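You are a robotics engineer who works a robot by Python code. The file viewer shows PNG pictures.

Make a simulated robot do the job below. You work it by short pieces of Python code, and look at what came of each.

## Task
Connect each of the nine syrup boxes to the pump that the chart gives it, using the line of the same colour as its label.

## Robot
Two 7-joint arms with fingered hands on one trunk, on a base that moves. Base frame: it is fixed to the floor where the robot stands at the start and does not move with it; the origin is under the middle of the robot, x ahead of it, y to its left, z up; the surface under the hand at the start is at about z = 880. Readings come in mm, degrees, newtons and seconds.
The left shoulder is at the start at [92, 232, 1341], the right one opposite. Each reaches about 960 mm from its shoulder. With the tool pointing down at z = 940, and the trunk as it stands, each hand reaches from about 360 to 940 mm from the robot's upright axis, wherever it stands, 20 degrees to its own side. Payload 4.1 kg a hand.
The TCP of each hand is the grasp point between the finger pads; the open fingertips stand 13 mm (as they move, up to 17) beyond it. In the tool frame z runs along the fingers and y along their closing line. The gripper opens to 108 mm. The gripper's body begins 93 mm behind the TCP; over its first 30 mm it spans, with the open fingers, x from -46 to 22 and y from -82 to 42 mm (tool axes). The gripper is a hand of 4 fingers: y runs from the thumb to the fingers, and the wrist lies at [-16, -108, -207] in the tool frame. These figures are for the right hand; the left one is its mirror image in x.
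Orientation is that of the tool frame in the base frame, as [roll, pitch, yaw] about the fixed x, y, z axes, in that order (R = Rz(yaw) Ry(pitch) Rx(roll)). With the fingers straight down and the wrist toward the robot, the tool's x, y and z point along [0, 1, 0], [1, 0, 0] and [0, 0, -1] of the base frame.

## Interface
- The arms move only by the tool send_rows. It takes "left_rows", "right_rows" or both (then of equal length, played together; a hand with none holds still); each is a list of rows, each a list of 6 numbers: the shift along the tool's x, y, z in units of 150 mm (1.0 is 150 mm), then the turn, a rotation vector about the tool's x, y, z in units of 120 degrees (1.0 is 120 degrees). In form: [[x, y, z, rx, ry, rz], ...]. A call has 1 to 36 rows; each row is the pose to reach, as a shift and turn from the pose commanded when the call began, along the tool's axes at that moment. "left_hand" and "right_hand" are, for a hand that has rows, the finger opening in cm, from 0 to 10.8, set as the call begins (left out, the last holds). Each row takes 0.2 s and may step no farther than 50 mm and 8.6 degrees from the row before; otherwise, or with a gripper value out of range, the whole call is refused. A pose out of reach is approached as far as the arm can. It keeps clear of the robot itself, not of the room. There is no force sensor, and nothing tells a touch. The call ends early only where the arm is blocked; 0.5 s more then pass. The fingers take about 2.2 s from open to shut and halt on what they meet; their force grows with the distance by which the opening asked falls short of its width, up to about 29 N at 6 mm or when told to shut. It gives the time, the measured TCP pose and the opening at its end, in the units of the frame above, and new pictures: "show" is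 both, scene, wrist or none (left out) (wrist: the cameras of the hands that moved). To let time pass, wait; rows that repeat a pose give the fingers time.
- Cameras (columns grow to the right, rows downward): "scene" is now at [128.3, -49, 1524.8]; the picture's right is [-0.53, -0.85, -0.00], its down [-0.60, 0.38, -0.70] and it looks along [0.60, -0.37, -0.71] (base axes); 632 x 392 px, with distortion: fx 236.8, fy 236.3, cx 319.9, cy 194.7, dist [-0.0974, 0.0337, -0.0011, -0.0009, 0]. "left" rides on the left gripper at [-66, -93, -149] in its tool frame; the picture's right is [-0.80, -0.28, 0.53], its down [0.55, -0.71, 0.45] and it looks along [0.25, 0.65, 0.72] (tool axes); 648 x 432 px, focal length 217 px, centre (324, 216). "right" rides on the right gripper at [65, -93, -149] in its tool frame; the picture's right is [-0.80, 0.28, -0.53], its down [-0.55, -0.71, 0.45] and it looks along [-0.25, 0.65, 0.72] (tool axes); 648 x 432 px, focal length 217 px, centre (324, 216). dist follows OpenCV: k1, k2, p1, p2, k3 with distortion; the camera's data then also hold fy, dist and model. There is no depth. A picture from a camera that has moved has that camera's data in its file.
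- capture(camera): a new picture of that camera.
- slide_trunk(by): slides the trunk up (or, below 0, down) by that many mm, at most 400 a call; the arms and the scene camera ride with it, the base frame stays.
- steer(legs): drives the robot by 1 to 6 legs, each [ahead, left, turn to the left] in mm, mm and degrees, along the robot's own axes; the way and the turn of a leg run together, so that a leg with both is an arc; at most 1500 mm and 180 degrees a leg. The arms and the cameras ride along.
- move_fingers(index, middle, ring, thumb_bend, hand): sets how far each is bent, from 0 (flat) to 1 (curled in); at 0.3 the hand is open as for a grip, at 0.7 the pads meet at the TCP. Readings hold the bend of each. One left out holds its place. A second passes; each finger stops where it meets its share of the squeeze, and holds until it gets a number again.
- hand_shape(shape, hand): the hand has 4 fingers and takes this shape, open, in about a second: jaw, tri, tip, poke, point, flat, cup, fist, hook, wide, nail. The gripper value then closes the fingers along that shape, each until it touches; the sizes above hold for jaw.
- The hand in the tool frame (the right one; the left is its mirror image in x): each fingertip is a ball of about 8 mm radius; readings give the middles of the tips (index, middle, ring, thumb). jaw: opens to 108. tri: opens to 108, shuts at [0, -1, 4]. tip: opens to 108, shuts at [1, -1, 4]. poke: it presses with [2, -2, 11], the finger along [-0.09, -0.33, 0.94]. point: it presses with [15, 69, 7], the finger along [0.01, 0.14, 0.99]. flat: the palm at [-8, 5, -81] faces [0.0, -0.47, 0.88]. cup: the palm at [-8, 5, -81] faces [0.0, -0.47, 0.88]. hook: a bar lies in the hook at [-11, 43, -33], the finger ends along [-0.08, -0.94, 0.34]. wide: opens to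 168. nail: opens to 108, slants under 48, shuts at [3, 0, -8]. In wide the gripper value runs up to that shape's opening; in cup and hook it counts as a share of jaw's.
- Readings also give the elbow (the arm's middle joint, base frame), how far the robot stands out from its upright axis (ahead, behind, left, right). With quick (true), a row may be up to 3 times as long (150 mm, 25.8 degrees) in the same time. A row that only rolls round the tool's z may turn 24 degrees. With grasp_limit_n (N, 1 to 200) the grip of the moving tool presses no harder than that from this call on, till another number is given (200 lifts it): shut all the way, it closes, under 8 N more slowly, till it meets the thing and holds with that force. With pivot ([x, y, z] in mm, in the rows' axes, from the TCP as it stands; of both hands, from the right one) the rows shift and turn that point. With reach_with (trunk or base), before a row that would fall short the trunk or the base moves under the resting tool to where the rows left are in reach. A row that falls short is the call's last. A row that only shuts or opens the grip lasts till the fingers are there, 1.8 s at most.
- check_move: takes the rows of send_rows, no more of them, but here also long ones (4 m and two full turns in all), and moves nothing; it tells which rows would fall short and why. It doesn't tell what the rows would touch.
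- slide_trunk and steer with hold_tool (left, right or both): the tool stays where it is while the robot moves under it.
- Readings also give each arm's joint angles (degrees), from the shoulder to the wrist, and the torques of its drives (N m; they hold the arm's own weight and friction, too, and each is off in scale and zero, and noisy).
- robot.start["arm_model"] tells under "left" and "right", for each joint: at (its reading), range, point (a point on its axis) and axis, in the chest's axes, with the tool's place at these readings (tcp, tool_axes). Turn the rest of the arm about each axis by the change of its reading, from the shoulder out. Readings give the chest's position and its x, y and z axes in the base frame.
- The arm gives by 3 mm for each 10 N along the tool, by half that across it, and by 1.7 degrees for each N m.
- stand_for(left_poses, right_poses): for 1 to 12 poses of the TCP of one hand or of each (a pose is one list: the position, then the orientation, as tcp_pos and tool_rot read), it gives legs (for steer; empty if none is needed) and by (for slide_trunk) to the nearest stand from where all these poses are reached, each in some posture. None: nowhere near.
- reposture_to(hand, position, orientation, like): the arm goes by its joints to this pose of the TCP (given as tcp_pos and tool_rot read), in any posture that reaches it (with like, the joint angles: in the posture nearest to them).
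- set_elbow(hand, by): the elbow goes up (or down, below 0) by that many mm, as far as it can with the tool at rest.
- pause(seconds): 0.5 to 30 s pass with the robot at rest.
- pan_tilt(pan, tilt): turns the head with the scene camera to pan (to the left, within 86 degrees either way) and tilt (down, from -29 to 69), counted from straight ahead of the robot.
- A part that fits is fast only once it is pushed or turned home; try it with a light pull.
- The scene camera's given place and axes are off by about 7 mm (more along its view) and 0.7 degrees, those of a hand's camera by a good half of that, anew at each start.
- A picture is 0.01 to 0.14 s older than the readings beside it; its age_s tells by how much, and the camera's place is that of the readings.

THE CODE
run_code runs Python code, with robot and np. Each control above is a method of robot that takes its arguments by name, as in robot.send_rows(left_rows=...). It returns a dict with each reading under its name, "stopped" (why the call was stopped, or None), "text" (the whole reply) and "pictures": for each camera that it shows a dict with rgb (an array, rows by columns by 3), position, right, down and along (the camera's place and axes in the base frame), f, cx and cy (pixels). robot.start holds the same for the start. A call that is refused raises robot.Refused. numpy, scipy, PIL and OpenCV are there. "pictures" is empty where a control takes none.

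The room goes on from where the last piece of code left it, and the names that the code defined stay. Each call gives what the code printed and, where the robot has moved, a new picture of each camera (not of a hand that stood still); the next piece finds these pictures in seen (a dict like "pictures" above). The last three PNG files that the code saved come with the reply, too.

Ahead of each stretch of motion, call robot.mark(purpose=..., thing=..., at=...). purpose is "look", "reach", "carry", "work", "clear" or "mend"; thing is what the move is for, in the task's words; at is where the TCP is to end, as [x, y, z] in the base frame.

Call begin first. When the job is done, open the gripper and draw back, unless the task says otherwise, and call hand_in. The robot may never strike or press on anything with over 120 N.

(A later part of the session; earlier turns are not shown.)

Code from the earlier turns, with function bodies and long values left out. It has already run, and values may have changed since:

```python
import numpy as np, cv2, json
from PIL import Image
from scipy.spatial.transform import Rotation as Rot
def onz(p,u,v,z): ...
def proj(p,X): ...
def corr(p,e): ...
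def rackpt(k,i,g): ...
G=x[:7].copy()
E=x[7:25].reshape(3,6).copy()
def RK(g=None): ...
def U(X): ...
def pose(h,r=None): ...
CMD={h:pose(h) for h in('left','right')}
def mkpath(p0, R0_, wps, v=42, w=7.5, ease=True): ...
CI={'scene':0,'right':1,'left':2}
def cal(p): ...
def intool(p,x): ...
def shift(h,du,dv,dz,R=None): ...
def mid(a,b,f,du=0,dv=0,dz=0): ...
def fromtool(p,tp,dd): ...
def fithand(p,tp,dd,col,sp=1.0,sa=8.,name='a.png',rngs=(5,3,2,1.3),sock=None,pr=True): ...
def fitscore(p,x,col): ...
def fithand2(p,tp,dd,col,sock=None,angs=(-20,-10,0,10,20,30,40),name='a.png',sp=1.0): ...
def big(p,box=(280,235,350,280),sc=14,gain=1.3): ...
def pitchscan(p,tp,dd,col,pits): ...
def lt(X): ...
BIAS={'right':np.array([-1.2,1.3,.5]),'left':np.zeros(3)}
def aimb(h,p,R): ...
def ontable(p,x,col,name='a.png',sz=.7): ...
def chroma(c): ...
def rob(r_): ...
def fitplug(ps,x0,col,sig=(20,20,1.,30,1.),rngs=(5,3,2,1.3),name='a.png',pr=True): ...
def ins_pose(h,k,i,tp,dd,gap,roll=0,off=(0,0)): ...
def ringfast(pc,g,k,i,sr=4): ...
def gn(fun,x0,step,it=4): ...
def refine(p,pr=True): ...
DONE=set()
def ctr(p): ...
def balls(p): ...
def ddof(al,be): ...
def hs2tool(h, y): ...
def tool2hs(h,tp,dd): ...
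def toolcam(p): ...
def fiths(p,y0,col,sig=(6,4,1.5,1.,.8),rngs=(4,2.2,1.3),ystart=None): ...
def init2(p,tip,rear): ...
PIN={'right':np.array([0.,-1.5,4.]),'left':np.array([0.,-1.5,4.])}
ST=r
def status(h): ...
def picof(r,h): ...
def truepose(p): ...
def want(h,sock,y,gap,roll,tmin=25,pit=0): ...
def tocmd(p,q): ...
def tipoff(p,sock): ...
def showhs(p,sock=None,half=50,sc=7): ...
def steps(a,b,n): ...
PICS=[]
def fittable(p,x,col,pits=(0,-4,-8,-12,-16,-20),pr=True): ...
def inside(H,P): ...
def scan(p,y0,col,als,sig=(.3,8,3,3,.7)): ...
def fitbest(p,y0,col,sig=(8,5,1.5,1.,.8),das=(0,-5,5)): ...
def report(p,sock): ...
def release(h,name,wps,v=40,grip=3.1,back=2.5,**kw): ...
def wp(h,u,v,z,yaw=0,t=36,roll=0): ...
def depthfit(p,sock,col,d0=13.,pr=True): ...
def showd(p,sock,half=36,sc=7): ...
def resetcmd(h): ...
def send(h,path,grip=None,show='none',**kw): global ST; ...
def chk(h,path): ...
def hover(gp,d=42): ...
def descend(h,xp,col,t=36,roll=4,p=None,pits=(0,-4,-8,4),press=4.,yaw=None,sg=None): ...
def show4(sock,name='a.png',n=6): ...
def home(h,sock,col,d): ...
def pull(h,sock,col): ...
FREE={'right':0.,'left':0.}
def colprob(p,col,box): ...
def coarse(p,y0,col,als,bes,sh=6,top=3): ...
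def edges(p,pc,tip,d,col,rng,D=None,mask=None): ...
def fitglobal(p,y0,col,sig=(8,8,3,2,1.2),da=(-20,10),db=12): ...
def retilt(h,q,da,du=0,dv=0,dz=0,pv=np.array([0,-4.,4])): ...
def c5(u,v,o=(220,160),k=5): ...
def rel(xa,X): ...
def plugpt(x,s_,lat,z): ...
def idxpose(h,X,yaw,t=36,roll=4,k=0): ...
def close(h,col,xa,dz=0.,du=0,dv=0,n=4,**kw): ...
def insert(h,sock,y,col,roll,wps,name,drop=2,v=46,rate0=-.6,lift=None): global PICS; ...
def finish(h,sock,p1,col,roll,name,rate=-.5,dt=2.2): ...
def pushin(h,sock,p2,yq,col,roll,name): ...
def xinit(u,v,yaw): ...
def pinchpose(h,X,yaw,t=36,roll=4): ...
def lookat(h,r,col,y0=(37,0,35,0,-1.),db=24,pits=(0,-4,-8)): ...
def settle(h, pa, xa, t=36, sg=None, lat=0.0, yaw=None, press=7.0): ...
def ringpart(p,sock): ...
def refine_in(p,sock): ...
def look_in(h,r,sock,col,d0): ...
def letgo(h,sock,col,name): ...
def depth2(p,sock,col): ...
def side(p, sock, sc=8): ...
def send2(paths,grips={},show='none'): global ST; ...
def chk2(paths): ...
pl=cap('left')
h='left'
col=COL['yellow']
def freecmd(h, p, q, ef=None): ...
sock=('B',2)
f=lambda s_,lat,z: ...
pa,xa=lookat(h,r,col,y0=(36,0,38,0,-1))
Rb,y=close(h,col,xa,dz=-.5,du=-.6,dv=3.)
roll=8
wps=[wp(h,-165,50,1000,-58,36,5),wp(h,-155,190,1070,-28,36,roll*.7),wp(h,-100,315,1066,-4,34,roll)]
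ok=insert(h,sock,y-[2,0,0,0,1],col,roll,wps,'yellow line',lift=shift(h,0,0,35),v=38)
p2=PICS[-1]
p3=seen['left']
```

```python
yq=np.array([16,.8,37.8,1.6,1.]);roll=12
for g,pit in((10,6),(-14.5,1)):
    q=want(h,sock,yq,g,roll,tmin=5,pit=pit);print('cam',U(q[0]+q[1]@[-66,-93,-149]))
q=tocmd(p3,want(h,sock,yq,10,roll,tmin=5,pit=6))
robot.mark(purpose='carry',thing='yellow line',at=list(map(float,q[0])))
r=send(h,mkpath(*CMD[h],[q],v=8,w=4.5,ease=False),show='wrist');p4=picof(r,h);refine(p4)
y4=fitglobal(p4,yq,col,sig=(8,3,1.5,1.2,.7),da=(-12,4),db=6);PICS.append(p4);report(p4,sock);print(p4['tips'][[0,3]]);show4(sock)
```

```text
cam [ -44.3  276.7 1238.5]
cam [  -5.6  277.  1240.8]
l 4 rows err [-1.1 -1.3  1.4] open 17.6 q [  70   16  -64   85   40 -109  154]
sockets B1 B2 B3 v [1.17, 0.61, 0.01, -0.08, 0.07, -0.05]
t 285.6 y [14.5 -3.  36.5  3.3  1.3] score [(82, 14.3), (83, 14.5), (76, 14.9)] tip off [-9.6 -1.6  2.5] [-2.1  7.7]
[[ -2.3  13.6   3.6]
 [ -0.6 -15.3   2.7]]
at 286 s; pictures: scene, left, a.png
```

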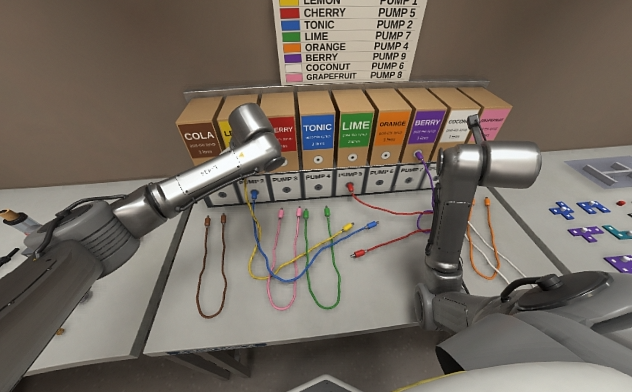

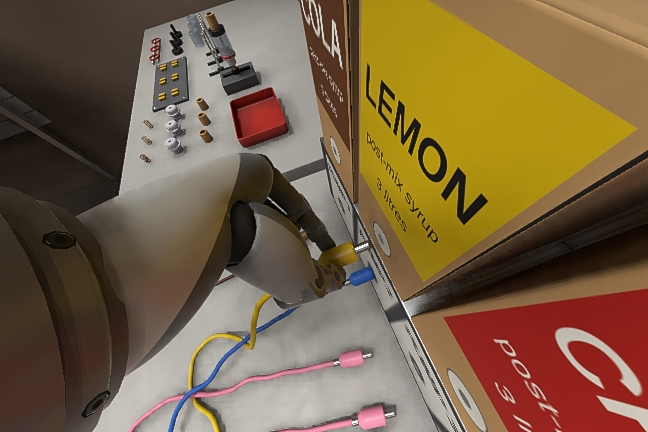

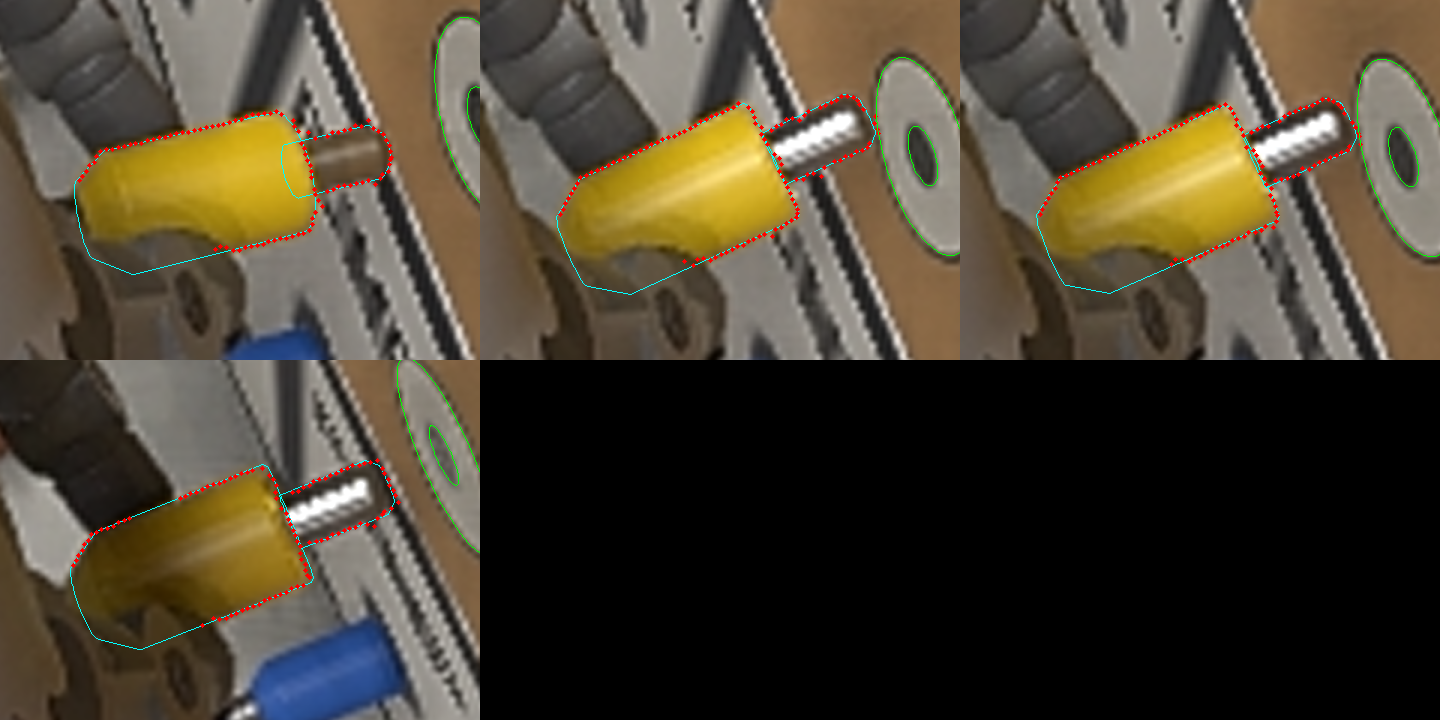

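```python
def pushin(h,sock,p2,yq,col,roll,name,pit=0,pend=0,tmin=25):
    f=lambda g,k:tocmd(p2,want(h,sock,yq,g,roll,tmin=tmin,pit=pend+(pit-pend)*k))
    robot.mark(purpose='work',thing=name,at=list(map(float,f(-14.5,0)[0])))
    r=send(h,[f(5,1),f(2,1),f(-1,.9),f(-4.5,.55),f(-8.5,0)],show='wrist');DONE.add(sock);p3,d=look_in(h,r,sock,col,(1,7))
    if d<3.5 or p3['dscore']<22:
        DONE.discard(sock);robot.mark(purpose='mend',thing=name,at=list(map(float,f(8,1)[0])))
        r=send(h,[f(0,.5),f(8,1)],show='wrist');p=picof(r,h);refine(p);fitglobal(p,yq,col);PICS.append(p);report(p,sock);return False
    return home(h,sock,col,d)
yq=np.array([14.7,-2.6,36.5,3.1,1.2])
FREE['left']=-1.2
ok=pushin(h,sock,p4,yq,col,roll,'yellow line',pit=6,pend=2.5,tmin=5);print(ok);show4(sock)
```

```text
l 5 rows err [-6.2 -0.4  1.3] open 17.3 q [  74   13  -63   74   44 -110  150]
   depth ('B', 2) [ 0.5 -0.1 -0.3 -1.3  3.2] sd 0.22 score 31
   torq6 1.06
l 2 rows err [-1.3  0.1  0.5] open 17.7 q [  71   14  -63   82   41 -111  155]
sockets B2 B3 v [-0.55, 1.13, -0.05, -0.06, -0.01, 0.08]
t 288.7 y [14.6  3.  36.   1.5  0.7] score [(84, 14.8), (84, 14.6), (82, 16.1)] tip off [-10.9   3.4  -1.4] [6.8 5.1]
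False
at 289 s; pictures: scene, left, a.png
```

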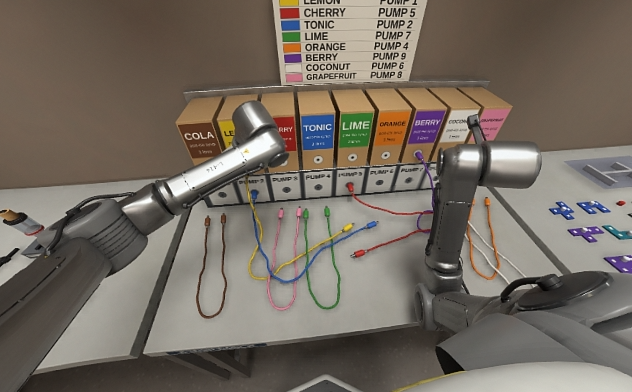

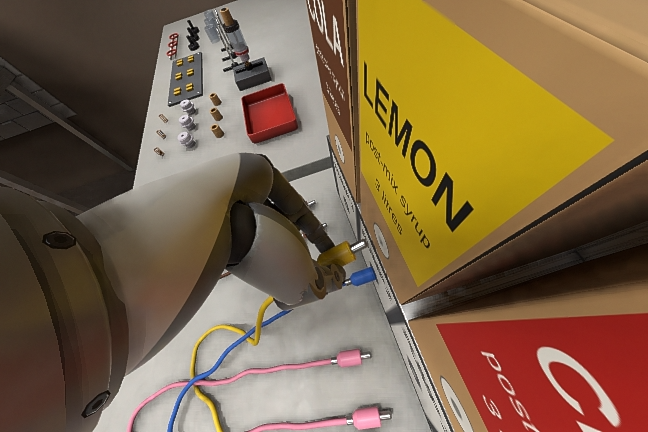

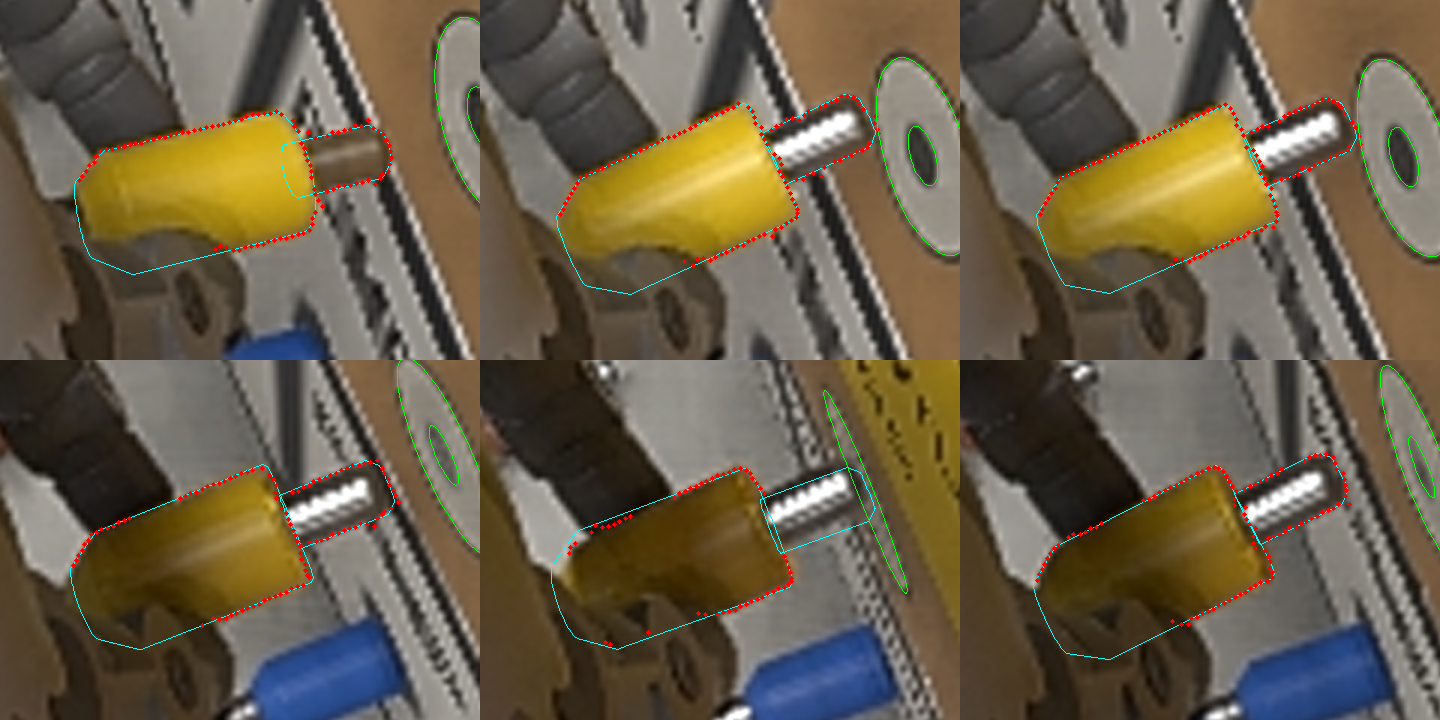

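```python
L=[Rb]+PICS
ims=[]
for p in L:
    im=big(p,(300,222,384,292),6,1.5) if False else None
    x0,y0,x1,y1=300,222,384,292;sc=6
    im=cv2.resize(p['rgb'][y0:y1,x0:x1],None,fx=sc,fy=sc,interpolation=cv2.INTER_CUBIC);im=(255*(im/255.)**.65).astype(np.uint8)
    pn=corr(p,E[CI[p['cam']]])
    for X in balls(p): cv2.polylines(im,[np.round((proj(pn,X)-[x0,y0])*sc+(sc-1)/2).astype(np.int32)],True,(0,255,0),1)
    ims.append(im)
    print(p['tips'][[0,3]].tolist(),p.get('y'),p.get('insock'))
ims=[ims[k] for k in(0,1,3,4,5,6)]
Image.fromarray(np.vstack([np.hstack(ims[:3]),np.hstack(ims[3:6])])).save('a.png')
```

```text
[[-2.1, 12.7, 2.0], [0.2, -13.4, 1.8]] [39.6 -1.5 35.3  0.7  2.8] None
[[-1.0, 13.7, 3.2], [-0.3, -14.9, 0.9]] [36.4  0.2 35.7  3.5  1.7] None
[[-1.0, 13.7, 3.2], [-0.6, -15.3, 2.7]] [15.3  1.1 37.8  1.5  1.1] None
[[-1.0, 13.7, 3.2], [-0.6, -15.3, 2.7]] [16.5  0.6 37.8  1.7  0.9] None
[[-2.3, 13.6, 3.6], [-0.6, -15.3, 2.7]] [14.5 -3.  36.5  3.3  1.3] None
[[-1.5, 12.4, 3.8], [-0.2, -13.8, 1.9]] None True
[[-1.3, 12.6, 2.6], [-0.2, -13.8, 1.9]] [14.6  3.  36.   1.5  0.7] None
at 289 s; pictures: a.png
```

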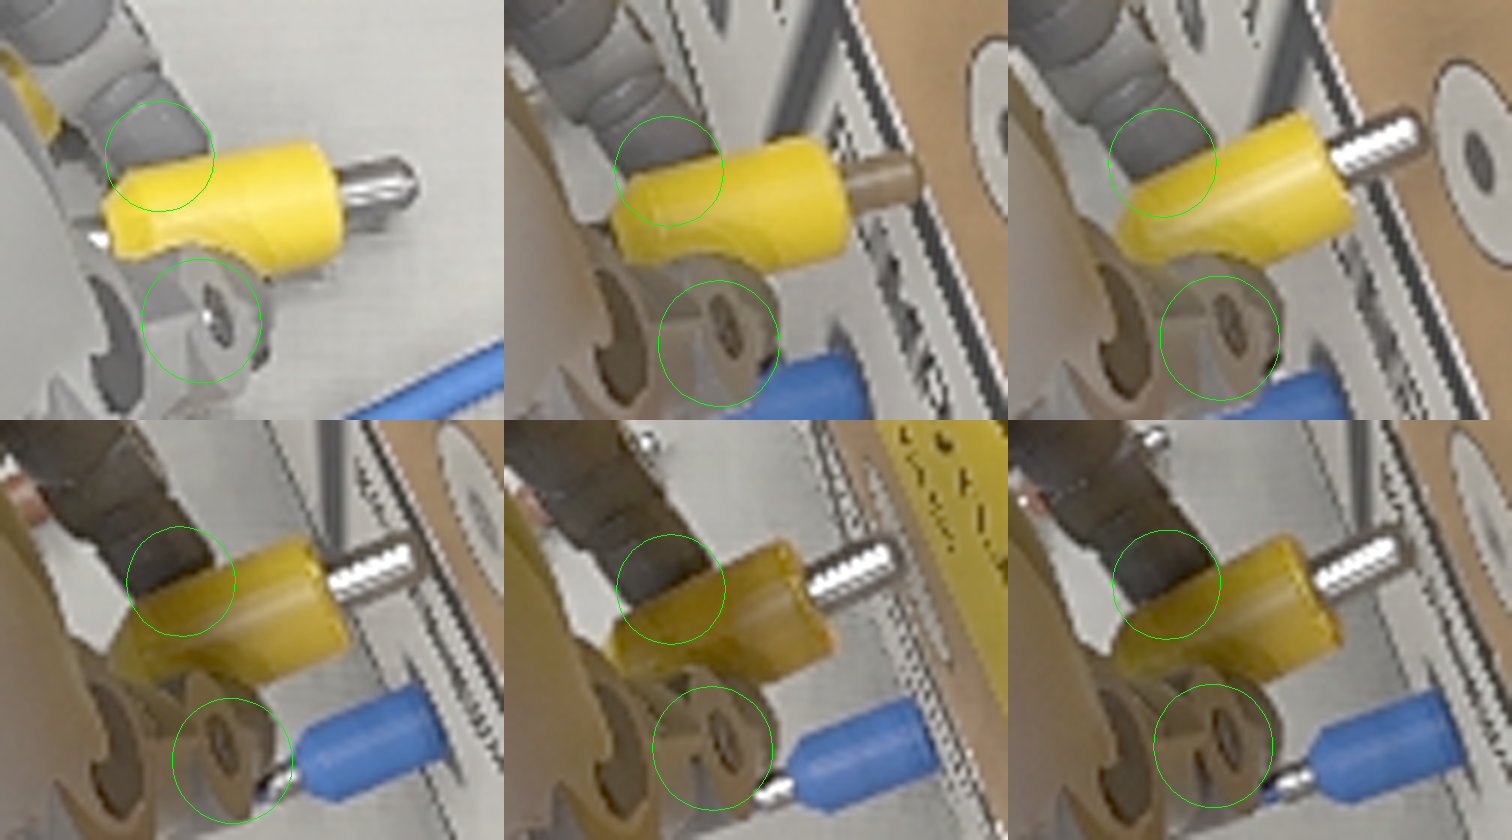

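```python
for p in [pl,pa]+L:
    t,R=p['tool'];M=np.stack([p['right'],p['down'],p['along']],1)
    print(R.T@(p['position']-t),np.round((R.T@M)[:,2],4).tolist(),np.round((R.T@M)[:,0],4).tolist(),p['age_s'])
print(ST['text'])
```

```text
[ -64.1  -92.1 -150.8] [0.2493, 0.6502, 0.7177] [-0.7976, -0.2823, 0.5328] 0.077
[ -65.9  -93.9 -149.9] [0.2501, 0.6494, 0.7182] [-0.7984, -0.2813, 0.5324] 0.089
[ -65.5  -92.6 -149.7] [0.2479, 0.6484, 0.7198] [-0.7978, -0.2848, 0.5314] 0.092
[ -65.   -90.6 -150.4] [0.2472, 0.65, 0.7186] [-0.7985, -0.2834, 0.5311] 0.089
[ -66.3  -92.7 -149.8] [0.2491, 0.6501, 0.7178] [-0.798, -0.2821, 0.5324] 0.07
[ -66.4  -92.6 -149.8] [0.2493, 0.6503, 0.7177] [-0.7979, -0.282, 0.5327] 0.065
[ -63.9  -91.1 -150.8] [0.248, 0.6495, 0.7188] [-0.7973, -0.2845, 0.5323] 0.07
[ -65.3  -92.1 -149.8] [0.2479, 0.6503, 0.7182] [-0.7989, -0.282, 0.5313] 0.092
[ -66.4  -92.8 -150.3] [0.2509, 0.6494, 0.7179] [-0.7982, -0.2807, 0.5331] 0.079
time_s: 288.8
left_tcp_pos: [725.3, -24.7, 1059.8]
left_tool_rot: [-167.6, 20.1, 171.7]
left_opening: 17.7
left_shape: tip
left_bend: [0.67, 1.0, 1.0, 0.64]
left_fingertips: [[-1.3, 12.6, 2.6], [9.0, -1.5, -65.0], [28.0, -4.8, -71.8], [-0.2, -13.8, 1.9]]
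left_joint angles: [70.8, 14.4, -62.8, 81.6, 40.7, -111.0, 154.9]
left_joint torques: [34.94, 3.42, 8.75, 5.61, -1.87, -0.33, -0.46]
left_elbow: [454.2, 223.3, 1214.8]
right_tcp_pos: [455.5, -530.3, 1156.5]
right_tool_rot: [179.7, -45.0, 0.0]
right_opening: 31.0
right_shape: tip
right_bend: [0.57, 0.93, 0.95, 0.59]
right_fingertips: [[-0.5, 24.2, 5.2], [-10.2, -3.9, -51.6], [-27.3, -8.6, -60.7], [-1.1, -23.5, 2.3]]
right_joint angles: [15.6, 15.8, 27.1, 142.8, -14.1, -110.4, 72.3]
right_joint torques: [6.86, 6.73, -0.23, 4.57, -0.23, 1.03, 0.16]
right_elbow: [207.1, -352.6, 974.6]
left joints allow a turn about the tool's z of: [360.0, -20.0]
trunk travel left (down, up): [-825.0, 115.0]
robot x, y, heading: [-1.7, 0.6, -0.2]
stands out: [739.0, 289.0, 312.0, 581.0]
chest position: [5.2, -2.3, 1317.5]
chest axes: [[1.0, 0.0, -0.0039], [0.0, 1.0, 0.0015], [0.0039, -0.0015, 1.0]]
head pan, tilt: [-21.9, 45.0]
at 289 s; pictures: none, as the robot has not moved
```

```python
allp={}
def collect(v,d=0):
    if isinstance(v,dict) and 'tool' in v and 'rgb' in v and 'cam' in v: allp[id(v)]=v
    elif isinstance(v,(list,tuple)) and d<2 and len(v)<200:
        for a in v: collect(a,d+1)
for k,v in list(globals().items()):
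    if k!='allp': collect(v)
MNT={}
for c in('left','right'):
    P=[];Rs=[]
    for p in allp.values():
        if p['cam']!=c: continue
        t,R=p['tool'];M=np.stack([p['right'],p['down'],p['along']],1);a=R.T@(p['position']-t)
        if np.linalg.norm(a-[-66 if c=='left' else 65,-93,-149])<6: P.append(a);Rs.append(R.T@M)
    P=np.array(P);MNT[c]=(P.mean(0),Rot.from_matrix(np.array(Rs)).mean().as_matrix());print(c,len(P),np.round(P.mean(0),2).tolist(),np.round(P.std(0),2).tolist(),np.round(MNT[c][1].T,4).tolist())
```

```text
left 12 [-65.2, -92.34, -150.07] [0.9, 1.05, 0.49] [[-0.798, -0.2823, 0.5325], [0.5487, -0.7059, 0.4479], [0.2495, 0.6496, 0.7182]]
right 22 [66.37, -93.82, -148.19] [1.1, 0.6, 0.62] [[-0.7979, 0.2831, -0.5322], [-0.5491, -0.7057, 0.4477], [-0.2488, 0.6495, 0.7185]]
at 289 s; pictures: none, as the robot has not moved
```

```python
def fixtool(p):
    if 'raw' not in p: p['raw']=p['tool']
    a,Mm=MNT[p['cam']];M=np.stack([p['right'],p['down'],p['along']],1);u_,_,vt=np.linalg.svd(M);R=u_@vt@Mm.T
    p['tool']=(np.array(p['position'])-R@a,R);return p
def picof(r,h):
    p=r['pictures'][h];p['cam']=h;p['tool']=pose(h,r);p.pop('raw',None);p['tips']=np.array(r[h+'_fingertips']);p['t']=r['time_s']-p['age_s'];p['cmd']=CMD[h];return fixtool(p)
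def cap(c):
    p=robot.capture(camera=c)['pictures'][c];p['cam']=c
    if c!='scene': p['tool']=pose(c);p['tips']=np.array(ST[c+'_fingertips']);p['cmd']=CMD[c];p['t']=ST['time_s'];fixtool(p)
    return p
def freecmd(h,p,q,ef=None):
    t,R=truepose(p);m=p['raw'];ef=BIAS[h] if ef is None else np.array(ef)
    return q[0]+m[0]-t-RK()[1]@ef,(m[1]@R.T)@q[1]
for p in L+[pa]: fixtool(p)
xb=fittable(Rb,xa,col,pits=(2,0,-2,-4,-6));print('table',xb,tool2hs(h,*intool(Rb,xb)))
for k,p in enumerate(L):
    if p.get('insock'): p['y']=L[-1]['y'].copy()
    y0=p['y'].copy();y0[3]=.5;y0[4]=2.5
    yf=fiths(p,y0,col,sig=(10,10,5,20,20),rngs=(2.2,1.3,1.3),ystart=p['y']).copy();sf=p['sd'].copy();s1=p['score']
    yc=fiths(p,y0,col,sig=(10,10,5,.7,1.2),rngs=(2.2,1.3,1.3),ystart=p['y']).copy()
    print(k,'free',yf,sf,round(s1),'| prior',yc,round(p['score']),tipoff(p,sock) if k else '')
```

```text
[(2, 82), (0, 90), (-2, 93), (-4, 85), (-6, 75)]
table [-145.6  -28.3  889.2  -78.3   -2. ] [38.4 -1.  34.5  1.1  2.8]
0 free [38.1 -1.6 35.2  2.2  1.1] [0.8 0.5 0.4 0.5 0.9] 90 | prior [38.  -1.1 34.4  1.   3. ] 93 
1 free [35.5 -0.6 36.6  3.5 -1.3] [0.9 0.5 0.3 0.5 0.9] 81 | prior [36.5  0.6 35.   0.7  2.8] 85 (array([-15.7,  -0.9,  -2.1]), array([ 2. , -0.9]))
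2 free [15.2  0.8 36.8  1.6  1.1] [1.2 0.7 0.1 0.4 0.8] 89 | prior [15.1  0.9 36.7  0.9  2.3] 90 (array([-11.5,   2. ,  14.2]), array([ 3.6, 19.8]))
3 free [15.8  0.4 36.9  1.6  1.1] [1.  0.6 0.1 0.4 0.8] 92 | prior [14.2 -0.6 36.8  1.1  2.1] 91 (array([-11.7,   1.5,  14.7]), array([ 2.1, 21. ]))
4 free [13.2 -3.  37.8  1.6  1.5] [2.1 1.2 0.1 0.4 0.7] 79 | prior [14.  -2.2 37.8  0.8  2.6] 88 (array([-9.7, -2. ,  4.6]), array([-1.4,  8.1]))
5 free [16.6  2.4 34.   3.1 -2.1] [1.  0.7 0.1 0.7 1.1] 84 | prior [19.4  4.4 33.5  0.6  2. ] 82 (array([-0. ,  2.7, -2.6]), array([ 6.4, -3.7]))
6 free [22.7  8.2 36.4 -1.7  6.3] [4.2 2.4 0.2 0.7 1. ] 65 | prior [15.6  3.  36.8  0.5  3.3] 61 (array([-9.3,  2.6,  1.4]), array([6.6, 4.1]))
at 289 s; pictures: none, as the robot has not moved
```

```python
p6=L[-1];yq=np.array([15,3,36.6,.9,2.5])
y6=fitglobal(p6,yq,col,sig=(2,5,2,.7,1.),da=(-4,4),db=6);report(p6,sock)
yq=y6.copy()
def aimtip(p,sock,gap,dyaw=0.,dpit=0.,off=(0,0)):
    # move so that the tip (as fitted in p) stands gap before the socket; turn about the tip
    h=p['cam'];t,R=truepose(p);tp,dd=hs2tool(h,p['y']);Rk=RK()[1]
    R2=Rk@Rot.from_euler('yz',[-dpit,dyaw],degrees=True).as_matrix()@Rk.T@R
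    return tocmd(p,(rackpt(*sock,G)+Rk@np.array([-gap,off[0],off[1]])-R2@tp,R2))
o,an=tipoff(p6,sock)
q=aimtip(p6,sock,4.5,-(an[0]-2),0)
robot.mark(purpose='mend',thing='yellow line',at=list(map(float,q[0])))
r=send(h,steps(CMD[h],q,2),show='wrist');p7=picof(r,h);refine(p7)
y7=fitglobal(p7,yq,col,sig=(2,5,2,.7,1.),da=(-4,4),db=6);PICS.append(p7);report(p7,sock);show4(sock,n=3)
```

```text
t 288.7 y [14.9  3.4 35.1  1.   1.7] score [(86, 14.9), (84, 15.3), (61, 14.4)] tip off [-11.   3.   0.] [7.2 4.7]
l 2 rows err [-2.5 -0.6  0.1] open 18.3 q [  72   16  -64   82   41 -107  151]
sockets B2 B3 v [-0.66, 1.52, 0.02, -0.1, -0.04, 0.05]
t 290.5 y [14.7  1.4 35.   1.2  1.3] score [(77, 14.9), (82, 14.7), (66, 15.8)] tip off [-4.6 -0.7 -0.2] [-0.2  5.3]
at 291 s; pictures: scene, left, a.png
```

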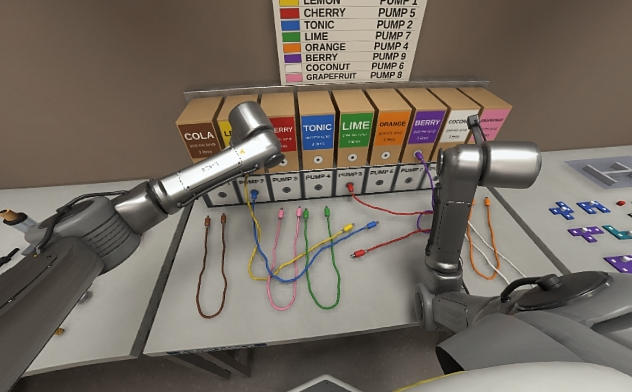

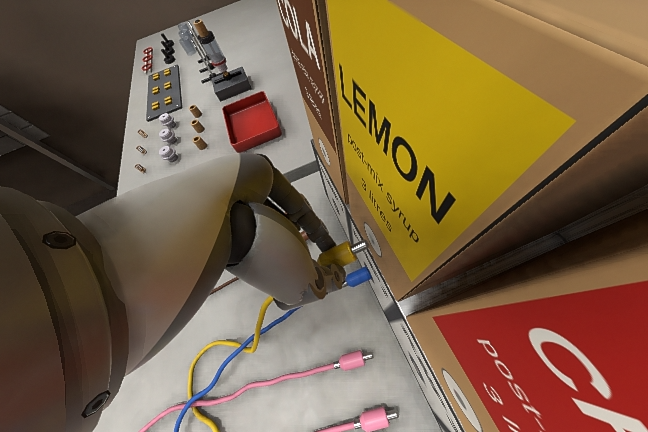

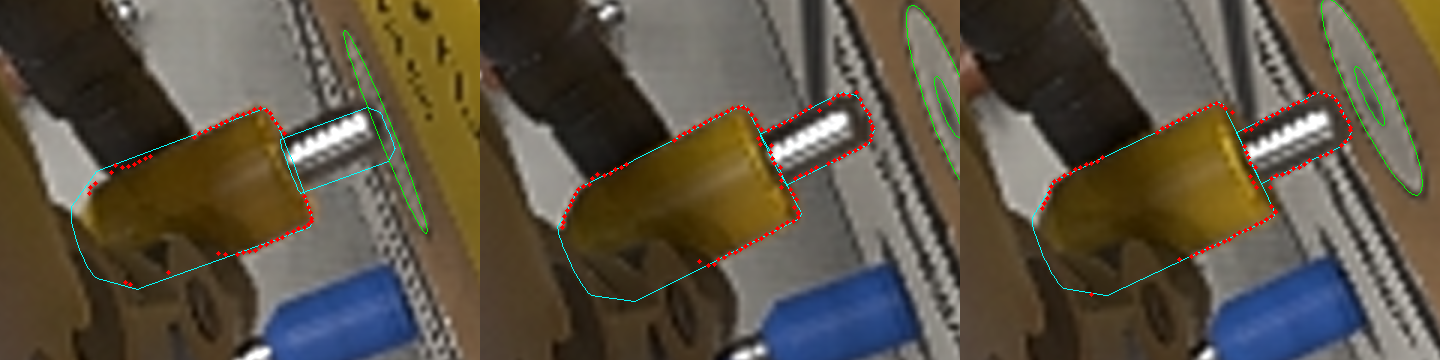

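```python
robot.mark(purpose='work',thing='yellow line',at=list(map(float,aimtip(p7,sock,-14.5)[0])))
path=[aimtip(p7,sock,g,0,dp,(-.5,0)) for g,dp in((1.5,0),(-1,0),(-3.5,-1),(-6.5,-2))]
r=send(h,path,show='wrist');DONE.add(sock);p8,d=look_in(h,r,sock,col,(1,6));show4(sock,n=3)
```

```text
l 4 rows err [-4.8  0.  -1.1] open 16.9 q [  73   15  -64   78   43 -106  148]
   depth ('B', 2) [ 1.1 -0.7 -0.6 -0.9  4.4] sd 0.21 score 36
   torq6 1.5
at 293 s; pictures: scene, left, a.png
```

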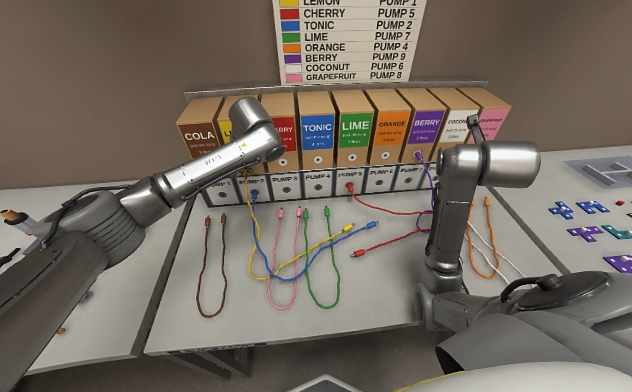

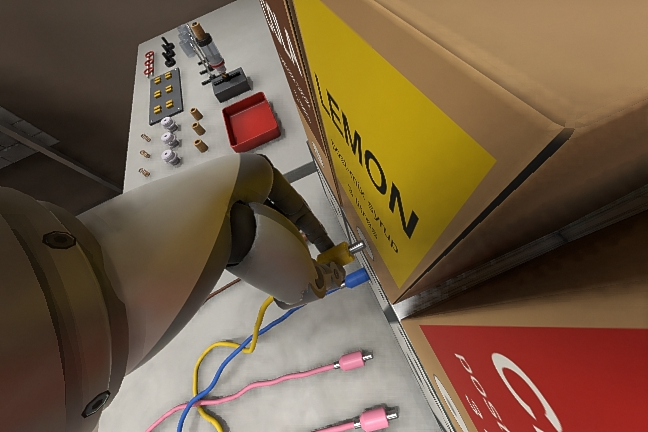

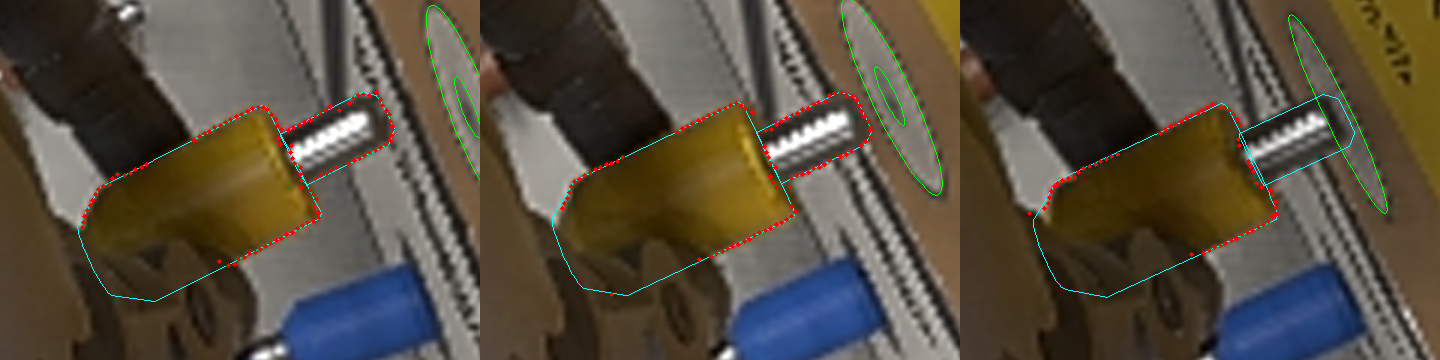

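```python
DONE.discard(sock)
ims=[]
for p in (L[3],L[4],L[5],p6,p7,p8):
    x0,y0,x1,y1=334,230,376,272;sc=12
    im=cv2.resize(p['rgb'][y0:y1,x0:x1],None,fx=sc,fy=sc,interpolation=cv2.INTER_LANCZOS4);im=(255*(im/255.)**.6).astype(np.uint8);ims.append(im)
Image.fromarray(np.vstack([np.hstack(ims[:3]),np.hstack(ims[3:6])])).save('a.png')
Image.fromarray(big(seen['scene'],(215,130,295,215),10,1.3)).save('b.png')
print(U(cal(p8)['position']),U(cal(p7)['position']))
```

```text
[ -21.3  278.8 1236.2] [ -34.9  278.  1237.1]
at 293 s; pictures: a.png, b.png
```

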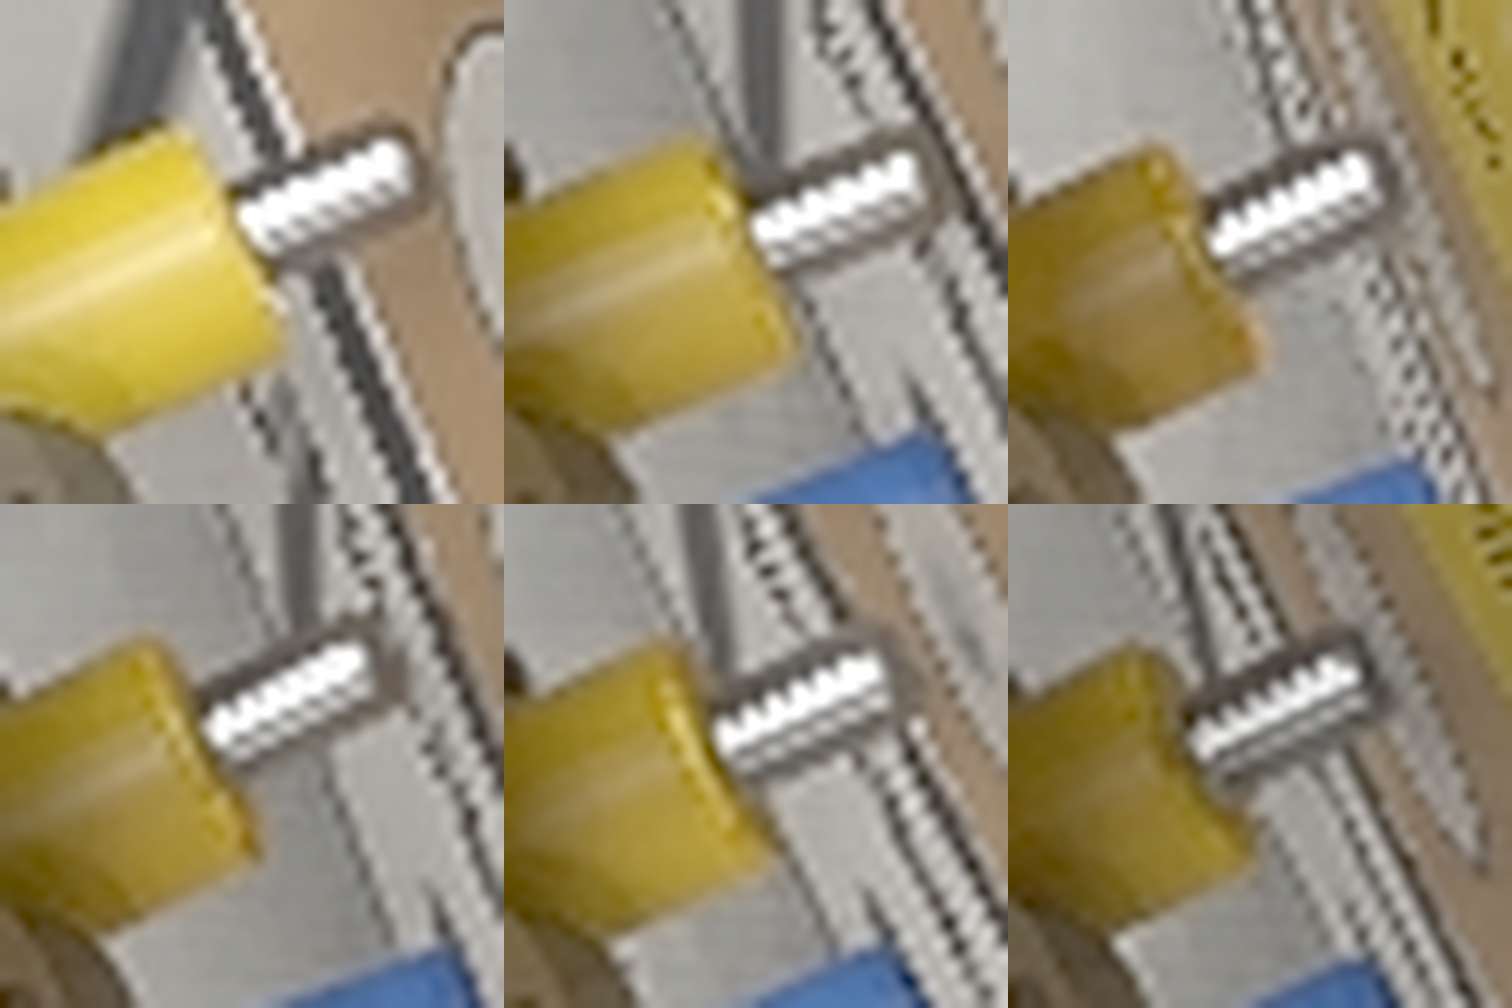

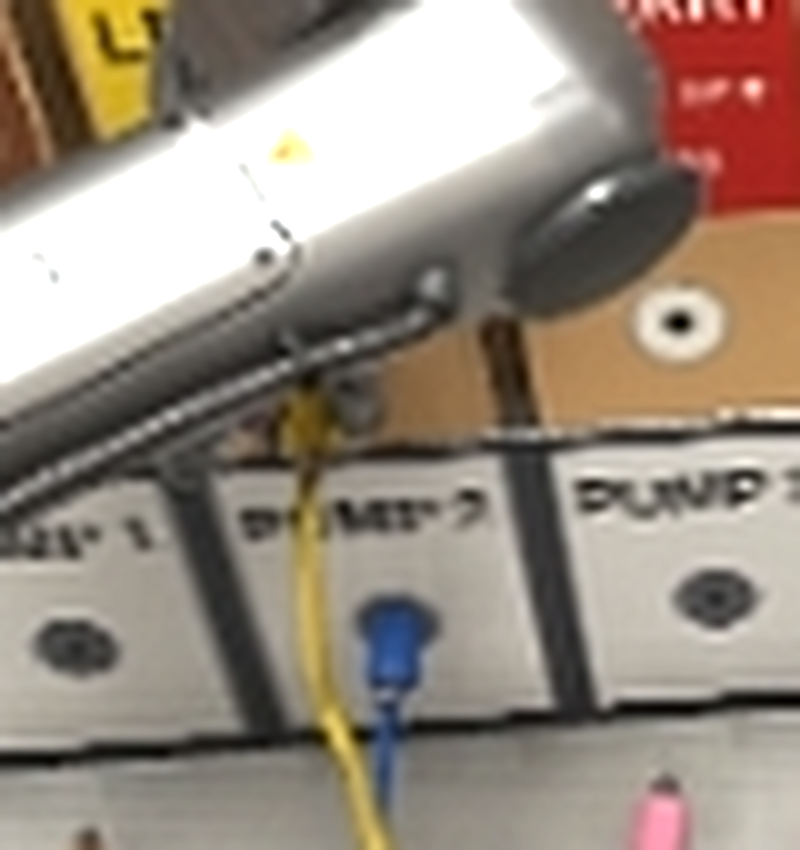

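```python
pc=cal(p8)
for px in((572,129),(396,302)):
    a=U(onz(pc,*px,1213));b=U(pc['position']);d=a-b;k=(0.6-b[0])/d[0];print('corner on face plane',b+k*d,'| at z1213',a)
q=aimtip(p7,sock,4.5,0,-3,(.6,-3.3));qb=aimtip(p7,sock,3,0,-2,(-.5,0))
robot.mark(purpose='mend',thing='yellow line',at=list(map(float,q[0])))
r=send(h,[qb,q],show='wrist');p9=picof(r,h);refine(p9)
y9=fitglobal(p9,y7,col,sig=(8,3,2,.7,1.),da=(-12,4),db=6);PICS.append(p9);report(p9,sock);show4(sock,n=3)
ims=[]
for p in (p7,p8,p9):
    x0,y0,x1,y1=334,230,376,272;sc=12
    im=cv2.resize(p['rgb'][y0:y1,x0:x1],None,fx=sc,fy=sc,interpolation=cv2.INTER_LANCZOS4);im=(255*(im/255.)**.6).astype(np.uint8);ims.append(im)
Image.fromarray(np.hstack(ims)).save('b.png');print(p9['tips'][[0,3]])
```

```text
corner on face plane [   0.6  285.7 1219.3] | at z1213 [   8.9  288.3 1213. ]
corner on face plane [   0.6  285.2 1061.9] | at z1213 [ -18.4  279.6 1213. ]
l 2 rows err [ 0.  -0.4  1.5] open 17.5 q [  72   15  -64   79   43 -108  148]
sockets B2 B3 v [-0.54, 0.23, 0.26, 0.0, -0.03, 0.04]
t 293.7 y [22.1 -3.8 36.8  1.8  2. ] score [(72, 22.1), (69, 22.5), (48, 19.4)] tip off [-1.6 -2.  -7.2] [-6.8 -3.9]
[[ -3.6  13.1   3.3]
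 [ -0.2 -13.8   1.9]]
at 294 s; pictures: scene, left, a.png, b.png
```

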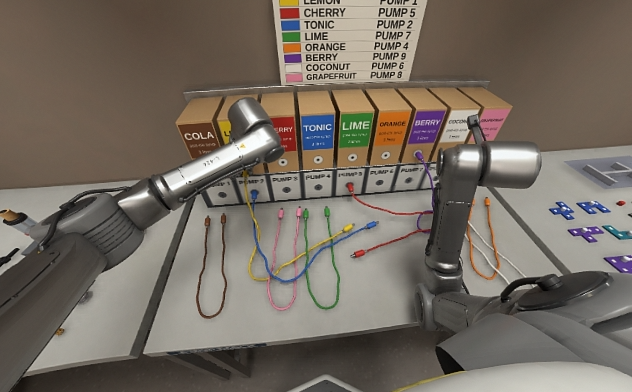

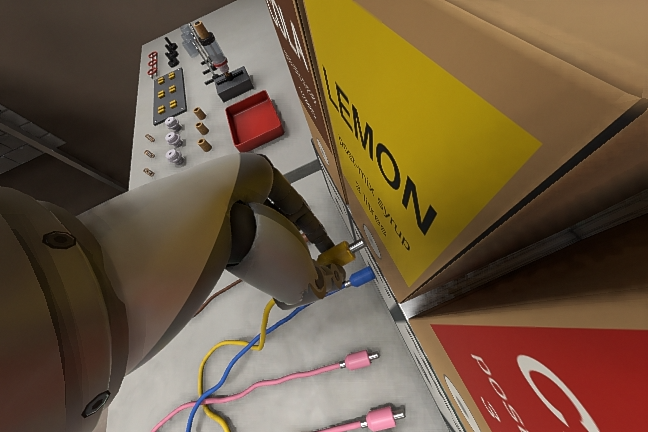

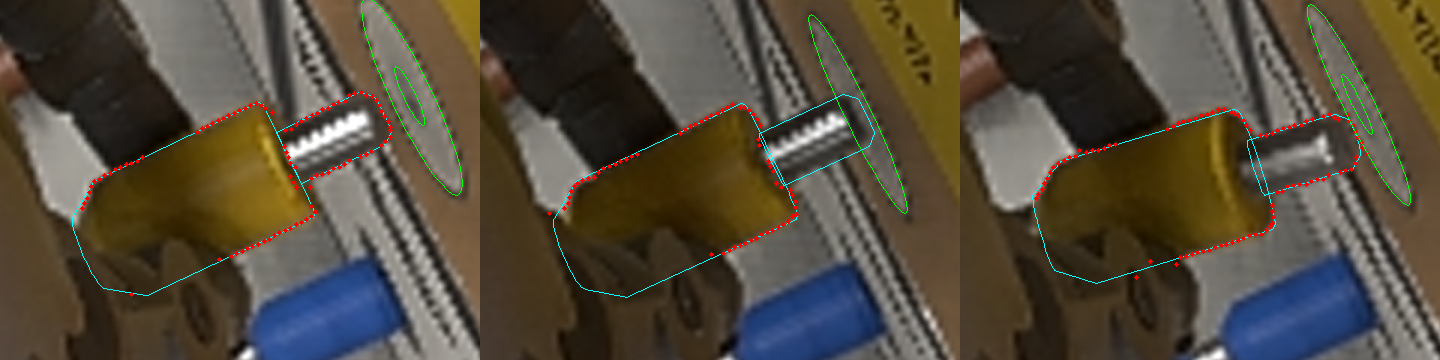

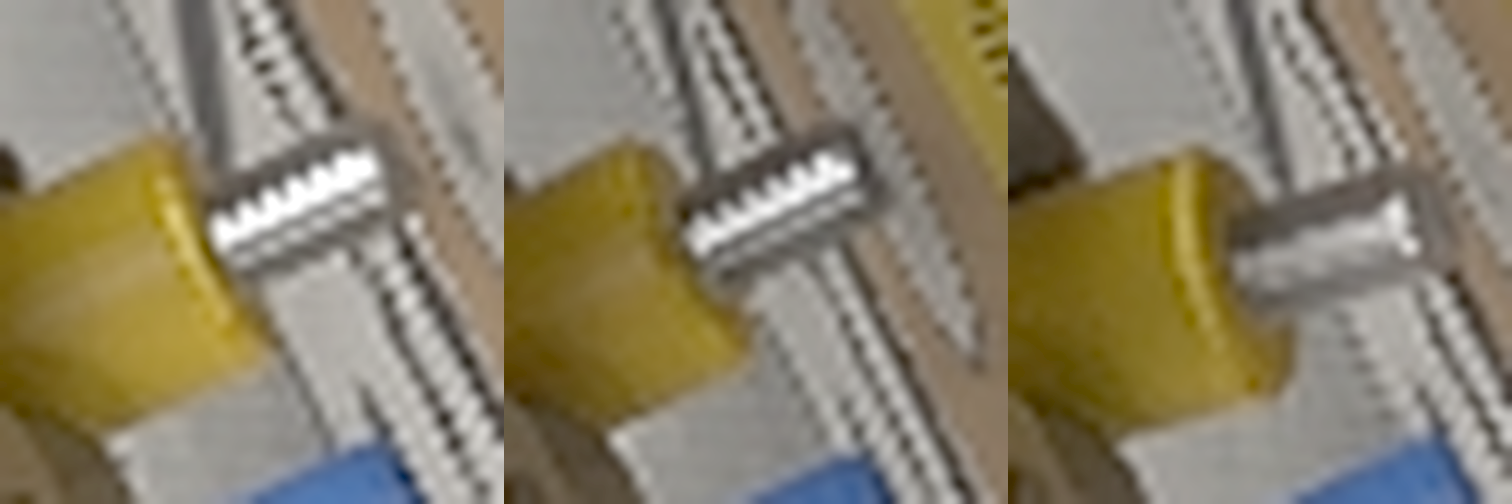

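```python
import copy
ims=[]
for p in (L[3],L[4],p6,p7,p9):
    for st in ((2,-14),(8,-4)):
        q=dict(p);ys=np.array([st[0],st[1] if p is p9 else st[1]+6,36,1,2.]);y_=fiths(q,ys,col,sig=(6,6,3,1,1.5),rngs=(4,2.2,1.3,1.3));print(y_,round(q['score']),tipoff(q,sock))
    ims.append(q)
q=dict(p9);fiths(q,np.array([2,-14,36,1,2.]),col,sig=(3,3,3,1.5,2),rngs=(4,2.2,1.3,1.3));print(q['y'],q['score'])
Image.fromarray(np.hstack([showhs(q,sock,half=40,sc=8),showhs(ims[3],sock,half=40,sc=8)])).save('a.png')
Image.fromarray(cv2.resize(p9['rgb'][180:432,150:450],None,fx=4,fy=4,interpolation=cv2.INTER_CUBIC)).save('b.png')
```

```text
[ 4.9 -5.7 36.4  1.7  0.9] 80 (array([-14.5,  -0.5,  18.9]), array([-2.2, 30.8]))
[16.1  1.  36.4  1.6  0.8] 90 (array([-11.2,   2.7,  12.1]), array([ 3.6, 18.8]))
[10.6 -4.2 36.7  1.8  0.5] 72 (array([-11. ,  -2.2,   4.4]), array([-2.7, 11.8]))
[ 6.7  6.1 36.9 -0.9  0.9] 37 (array([-11.6,   2.1,   6.5]), array([ 8.5, 13.4]))
[ 7.4 -1.5 34.9  2.1  0.3] 76 (array([-11.7,   1.7,   3.4]), array([ 4., 13.]))
[12.7  2.5 35.1  1.3  1.2] 87 (array([-11.1,   2.9,   0.9]), array([6.8, 7.1]))
[ 1.  -7.  35.6  2.   0.3] 73 (array([-6.2, -3.5,  7.7]), array([-6. , 20.3]))
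[12.1  0.3 36.6  0.4  2.5] 76 (array([-3.5, -1.6,  3. ]), array([-0.8,  8. ]))
[ -4.4 -16.9  37.6   2.3   1.3] 62 (array([-5.7, -6.5,  9.6]), array([-15.5,  24. ]))
[14.6 -7.2 37.1  1.8  1.7] 72 (array([-1.8, -3.2, -2.4]), array([-8.6,  4.1]))
[  3.5 -14.1  37.2   2.6   1. ] 73.80749780020496
at 294 s; pictures: a.png, b.png
```

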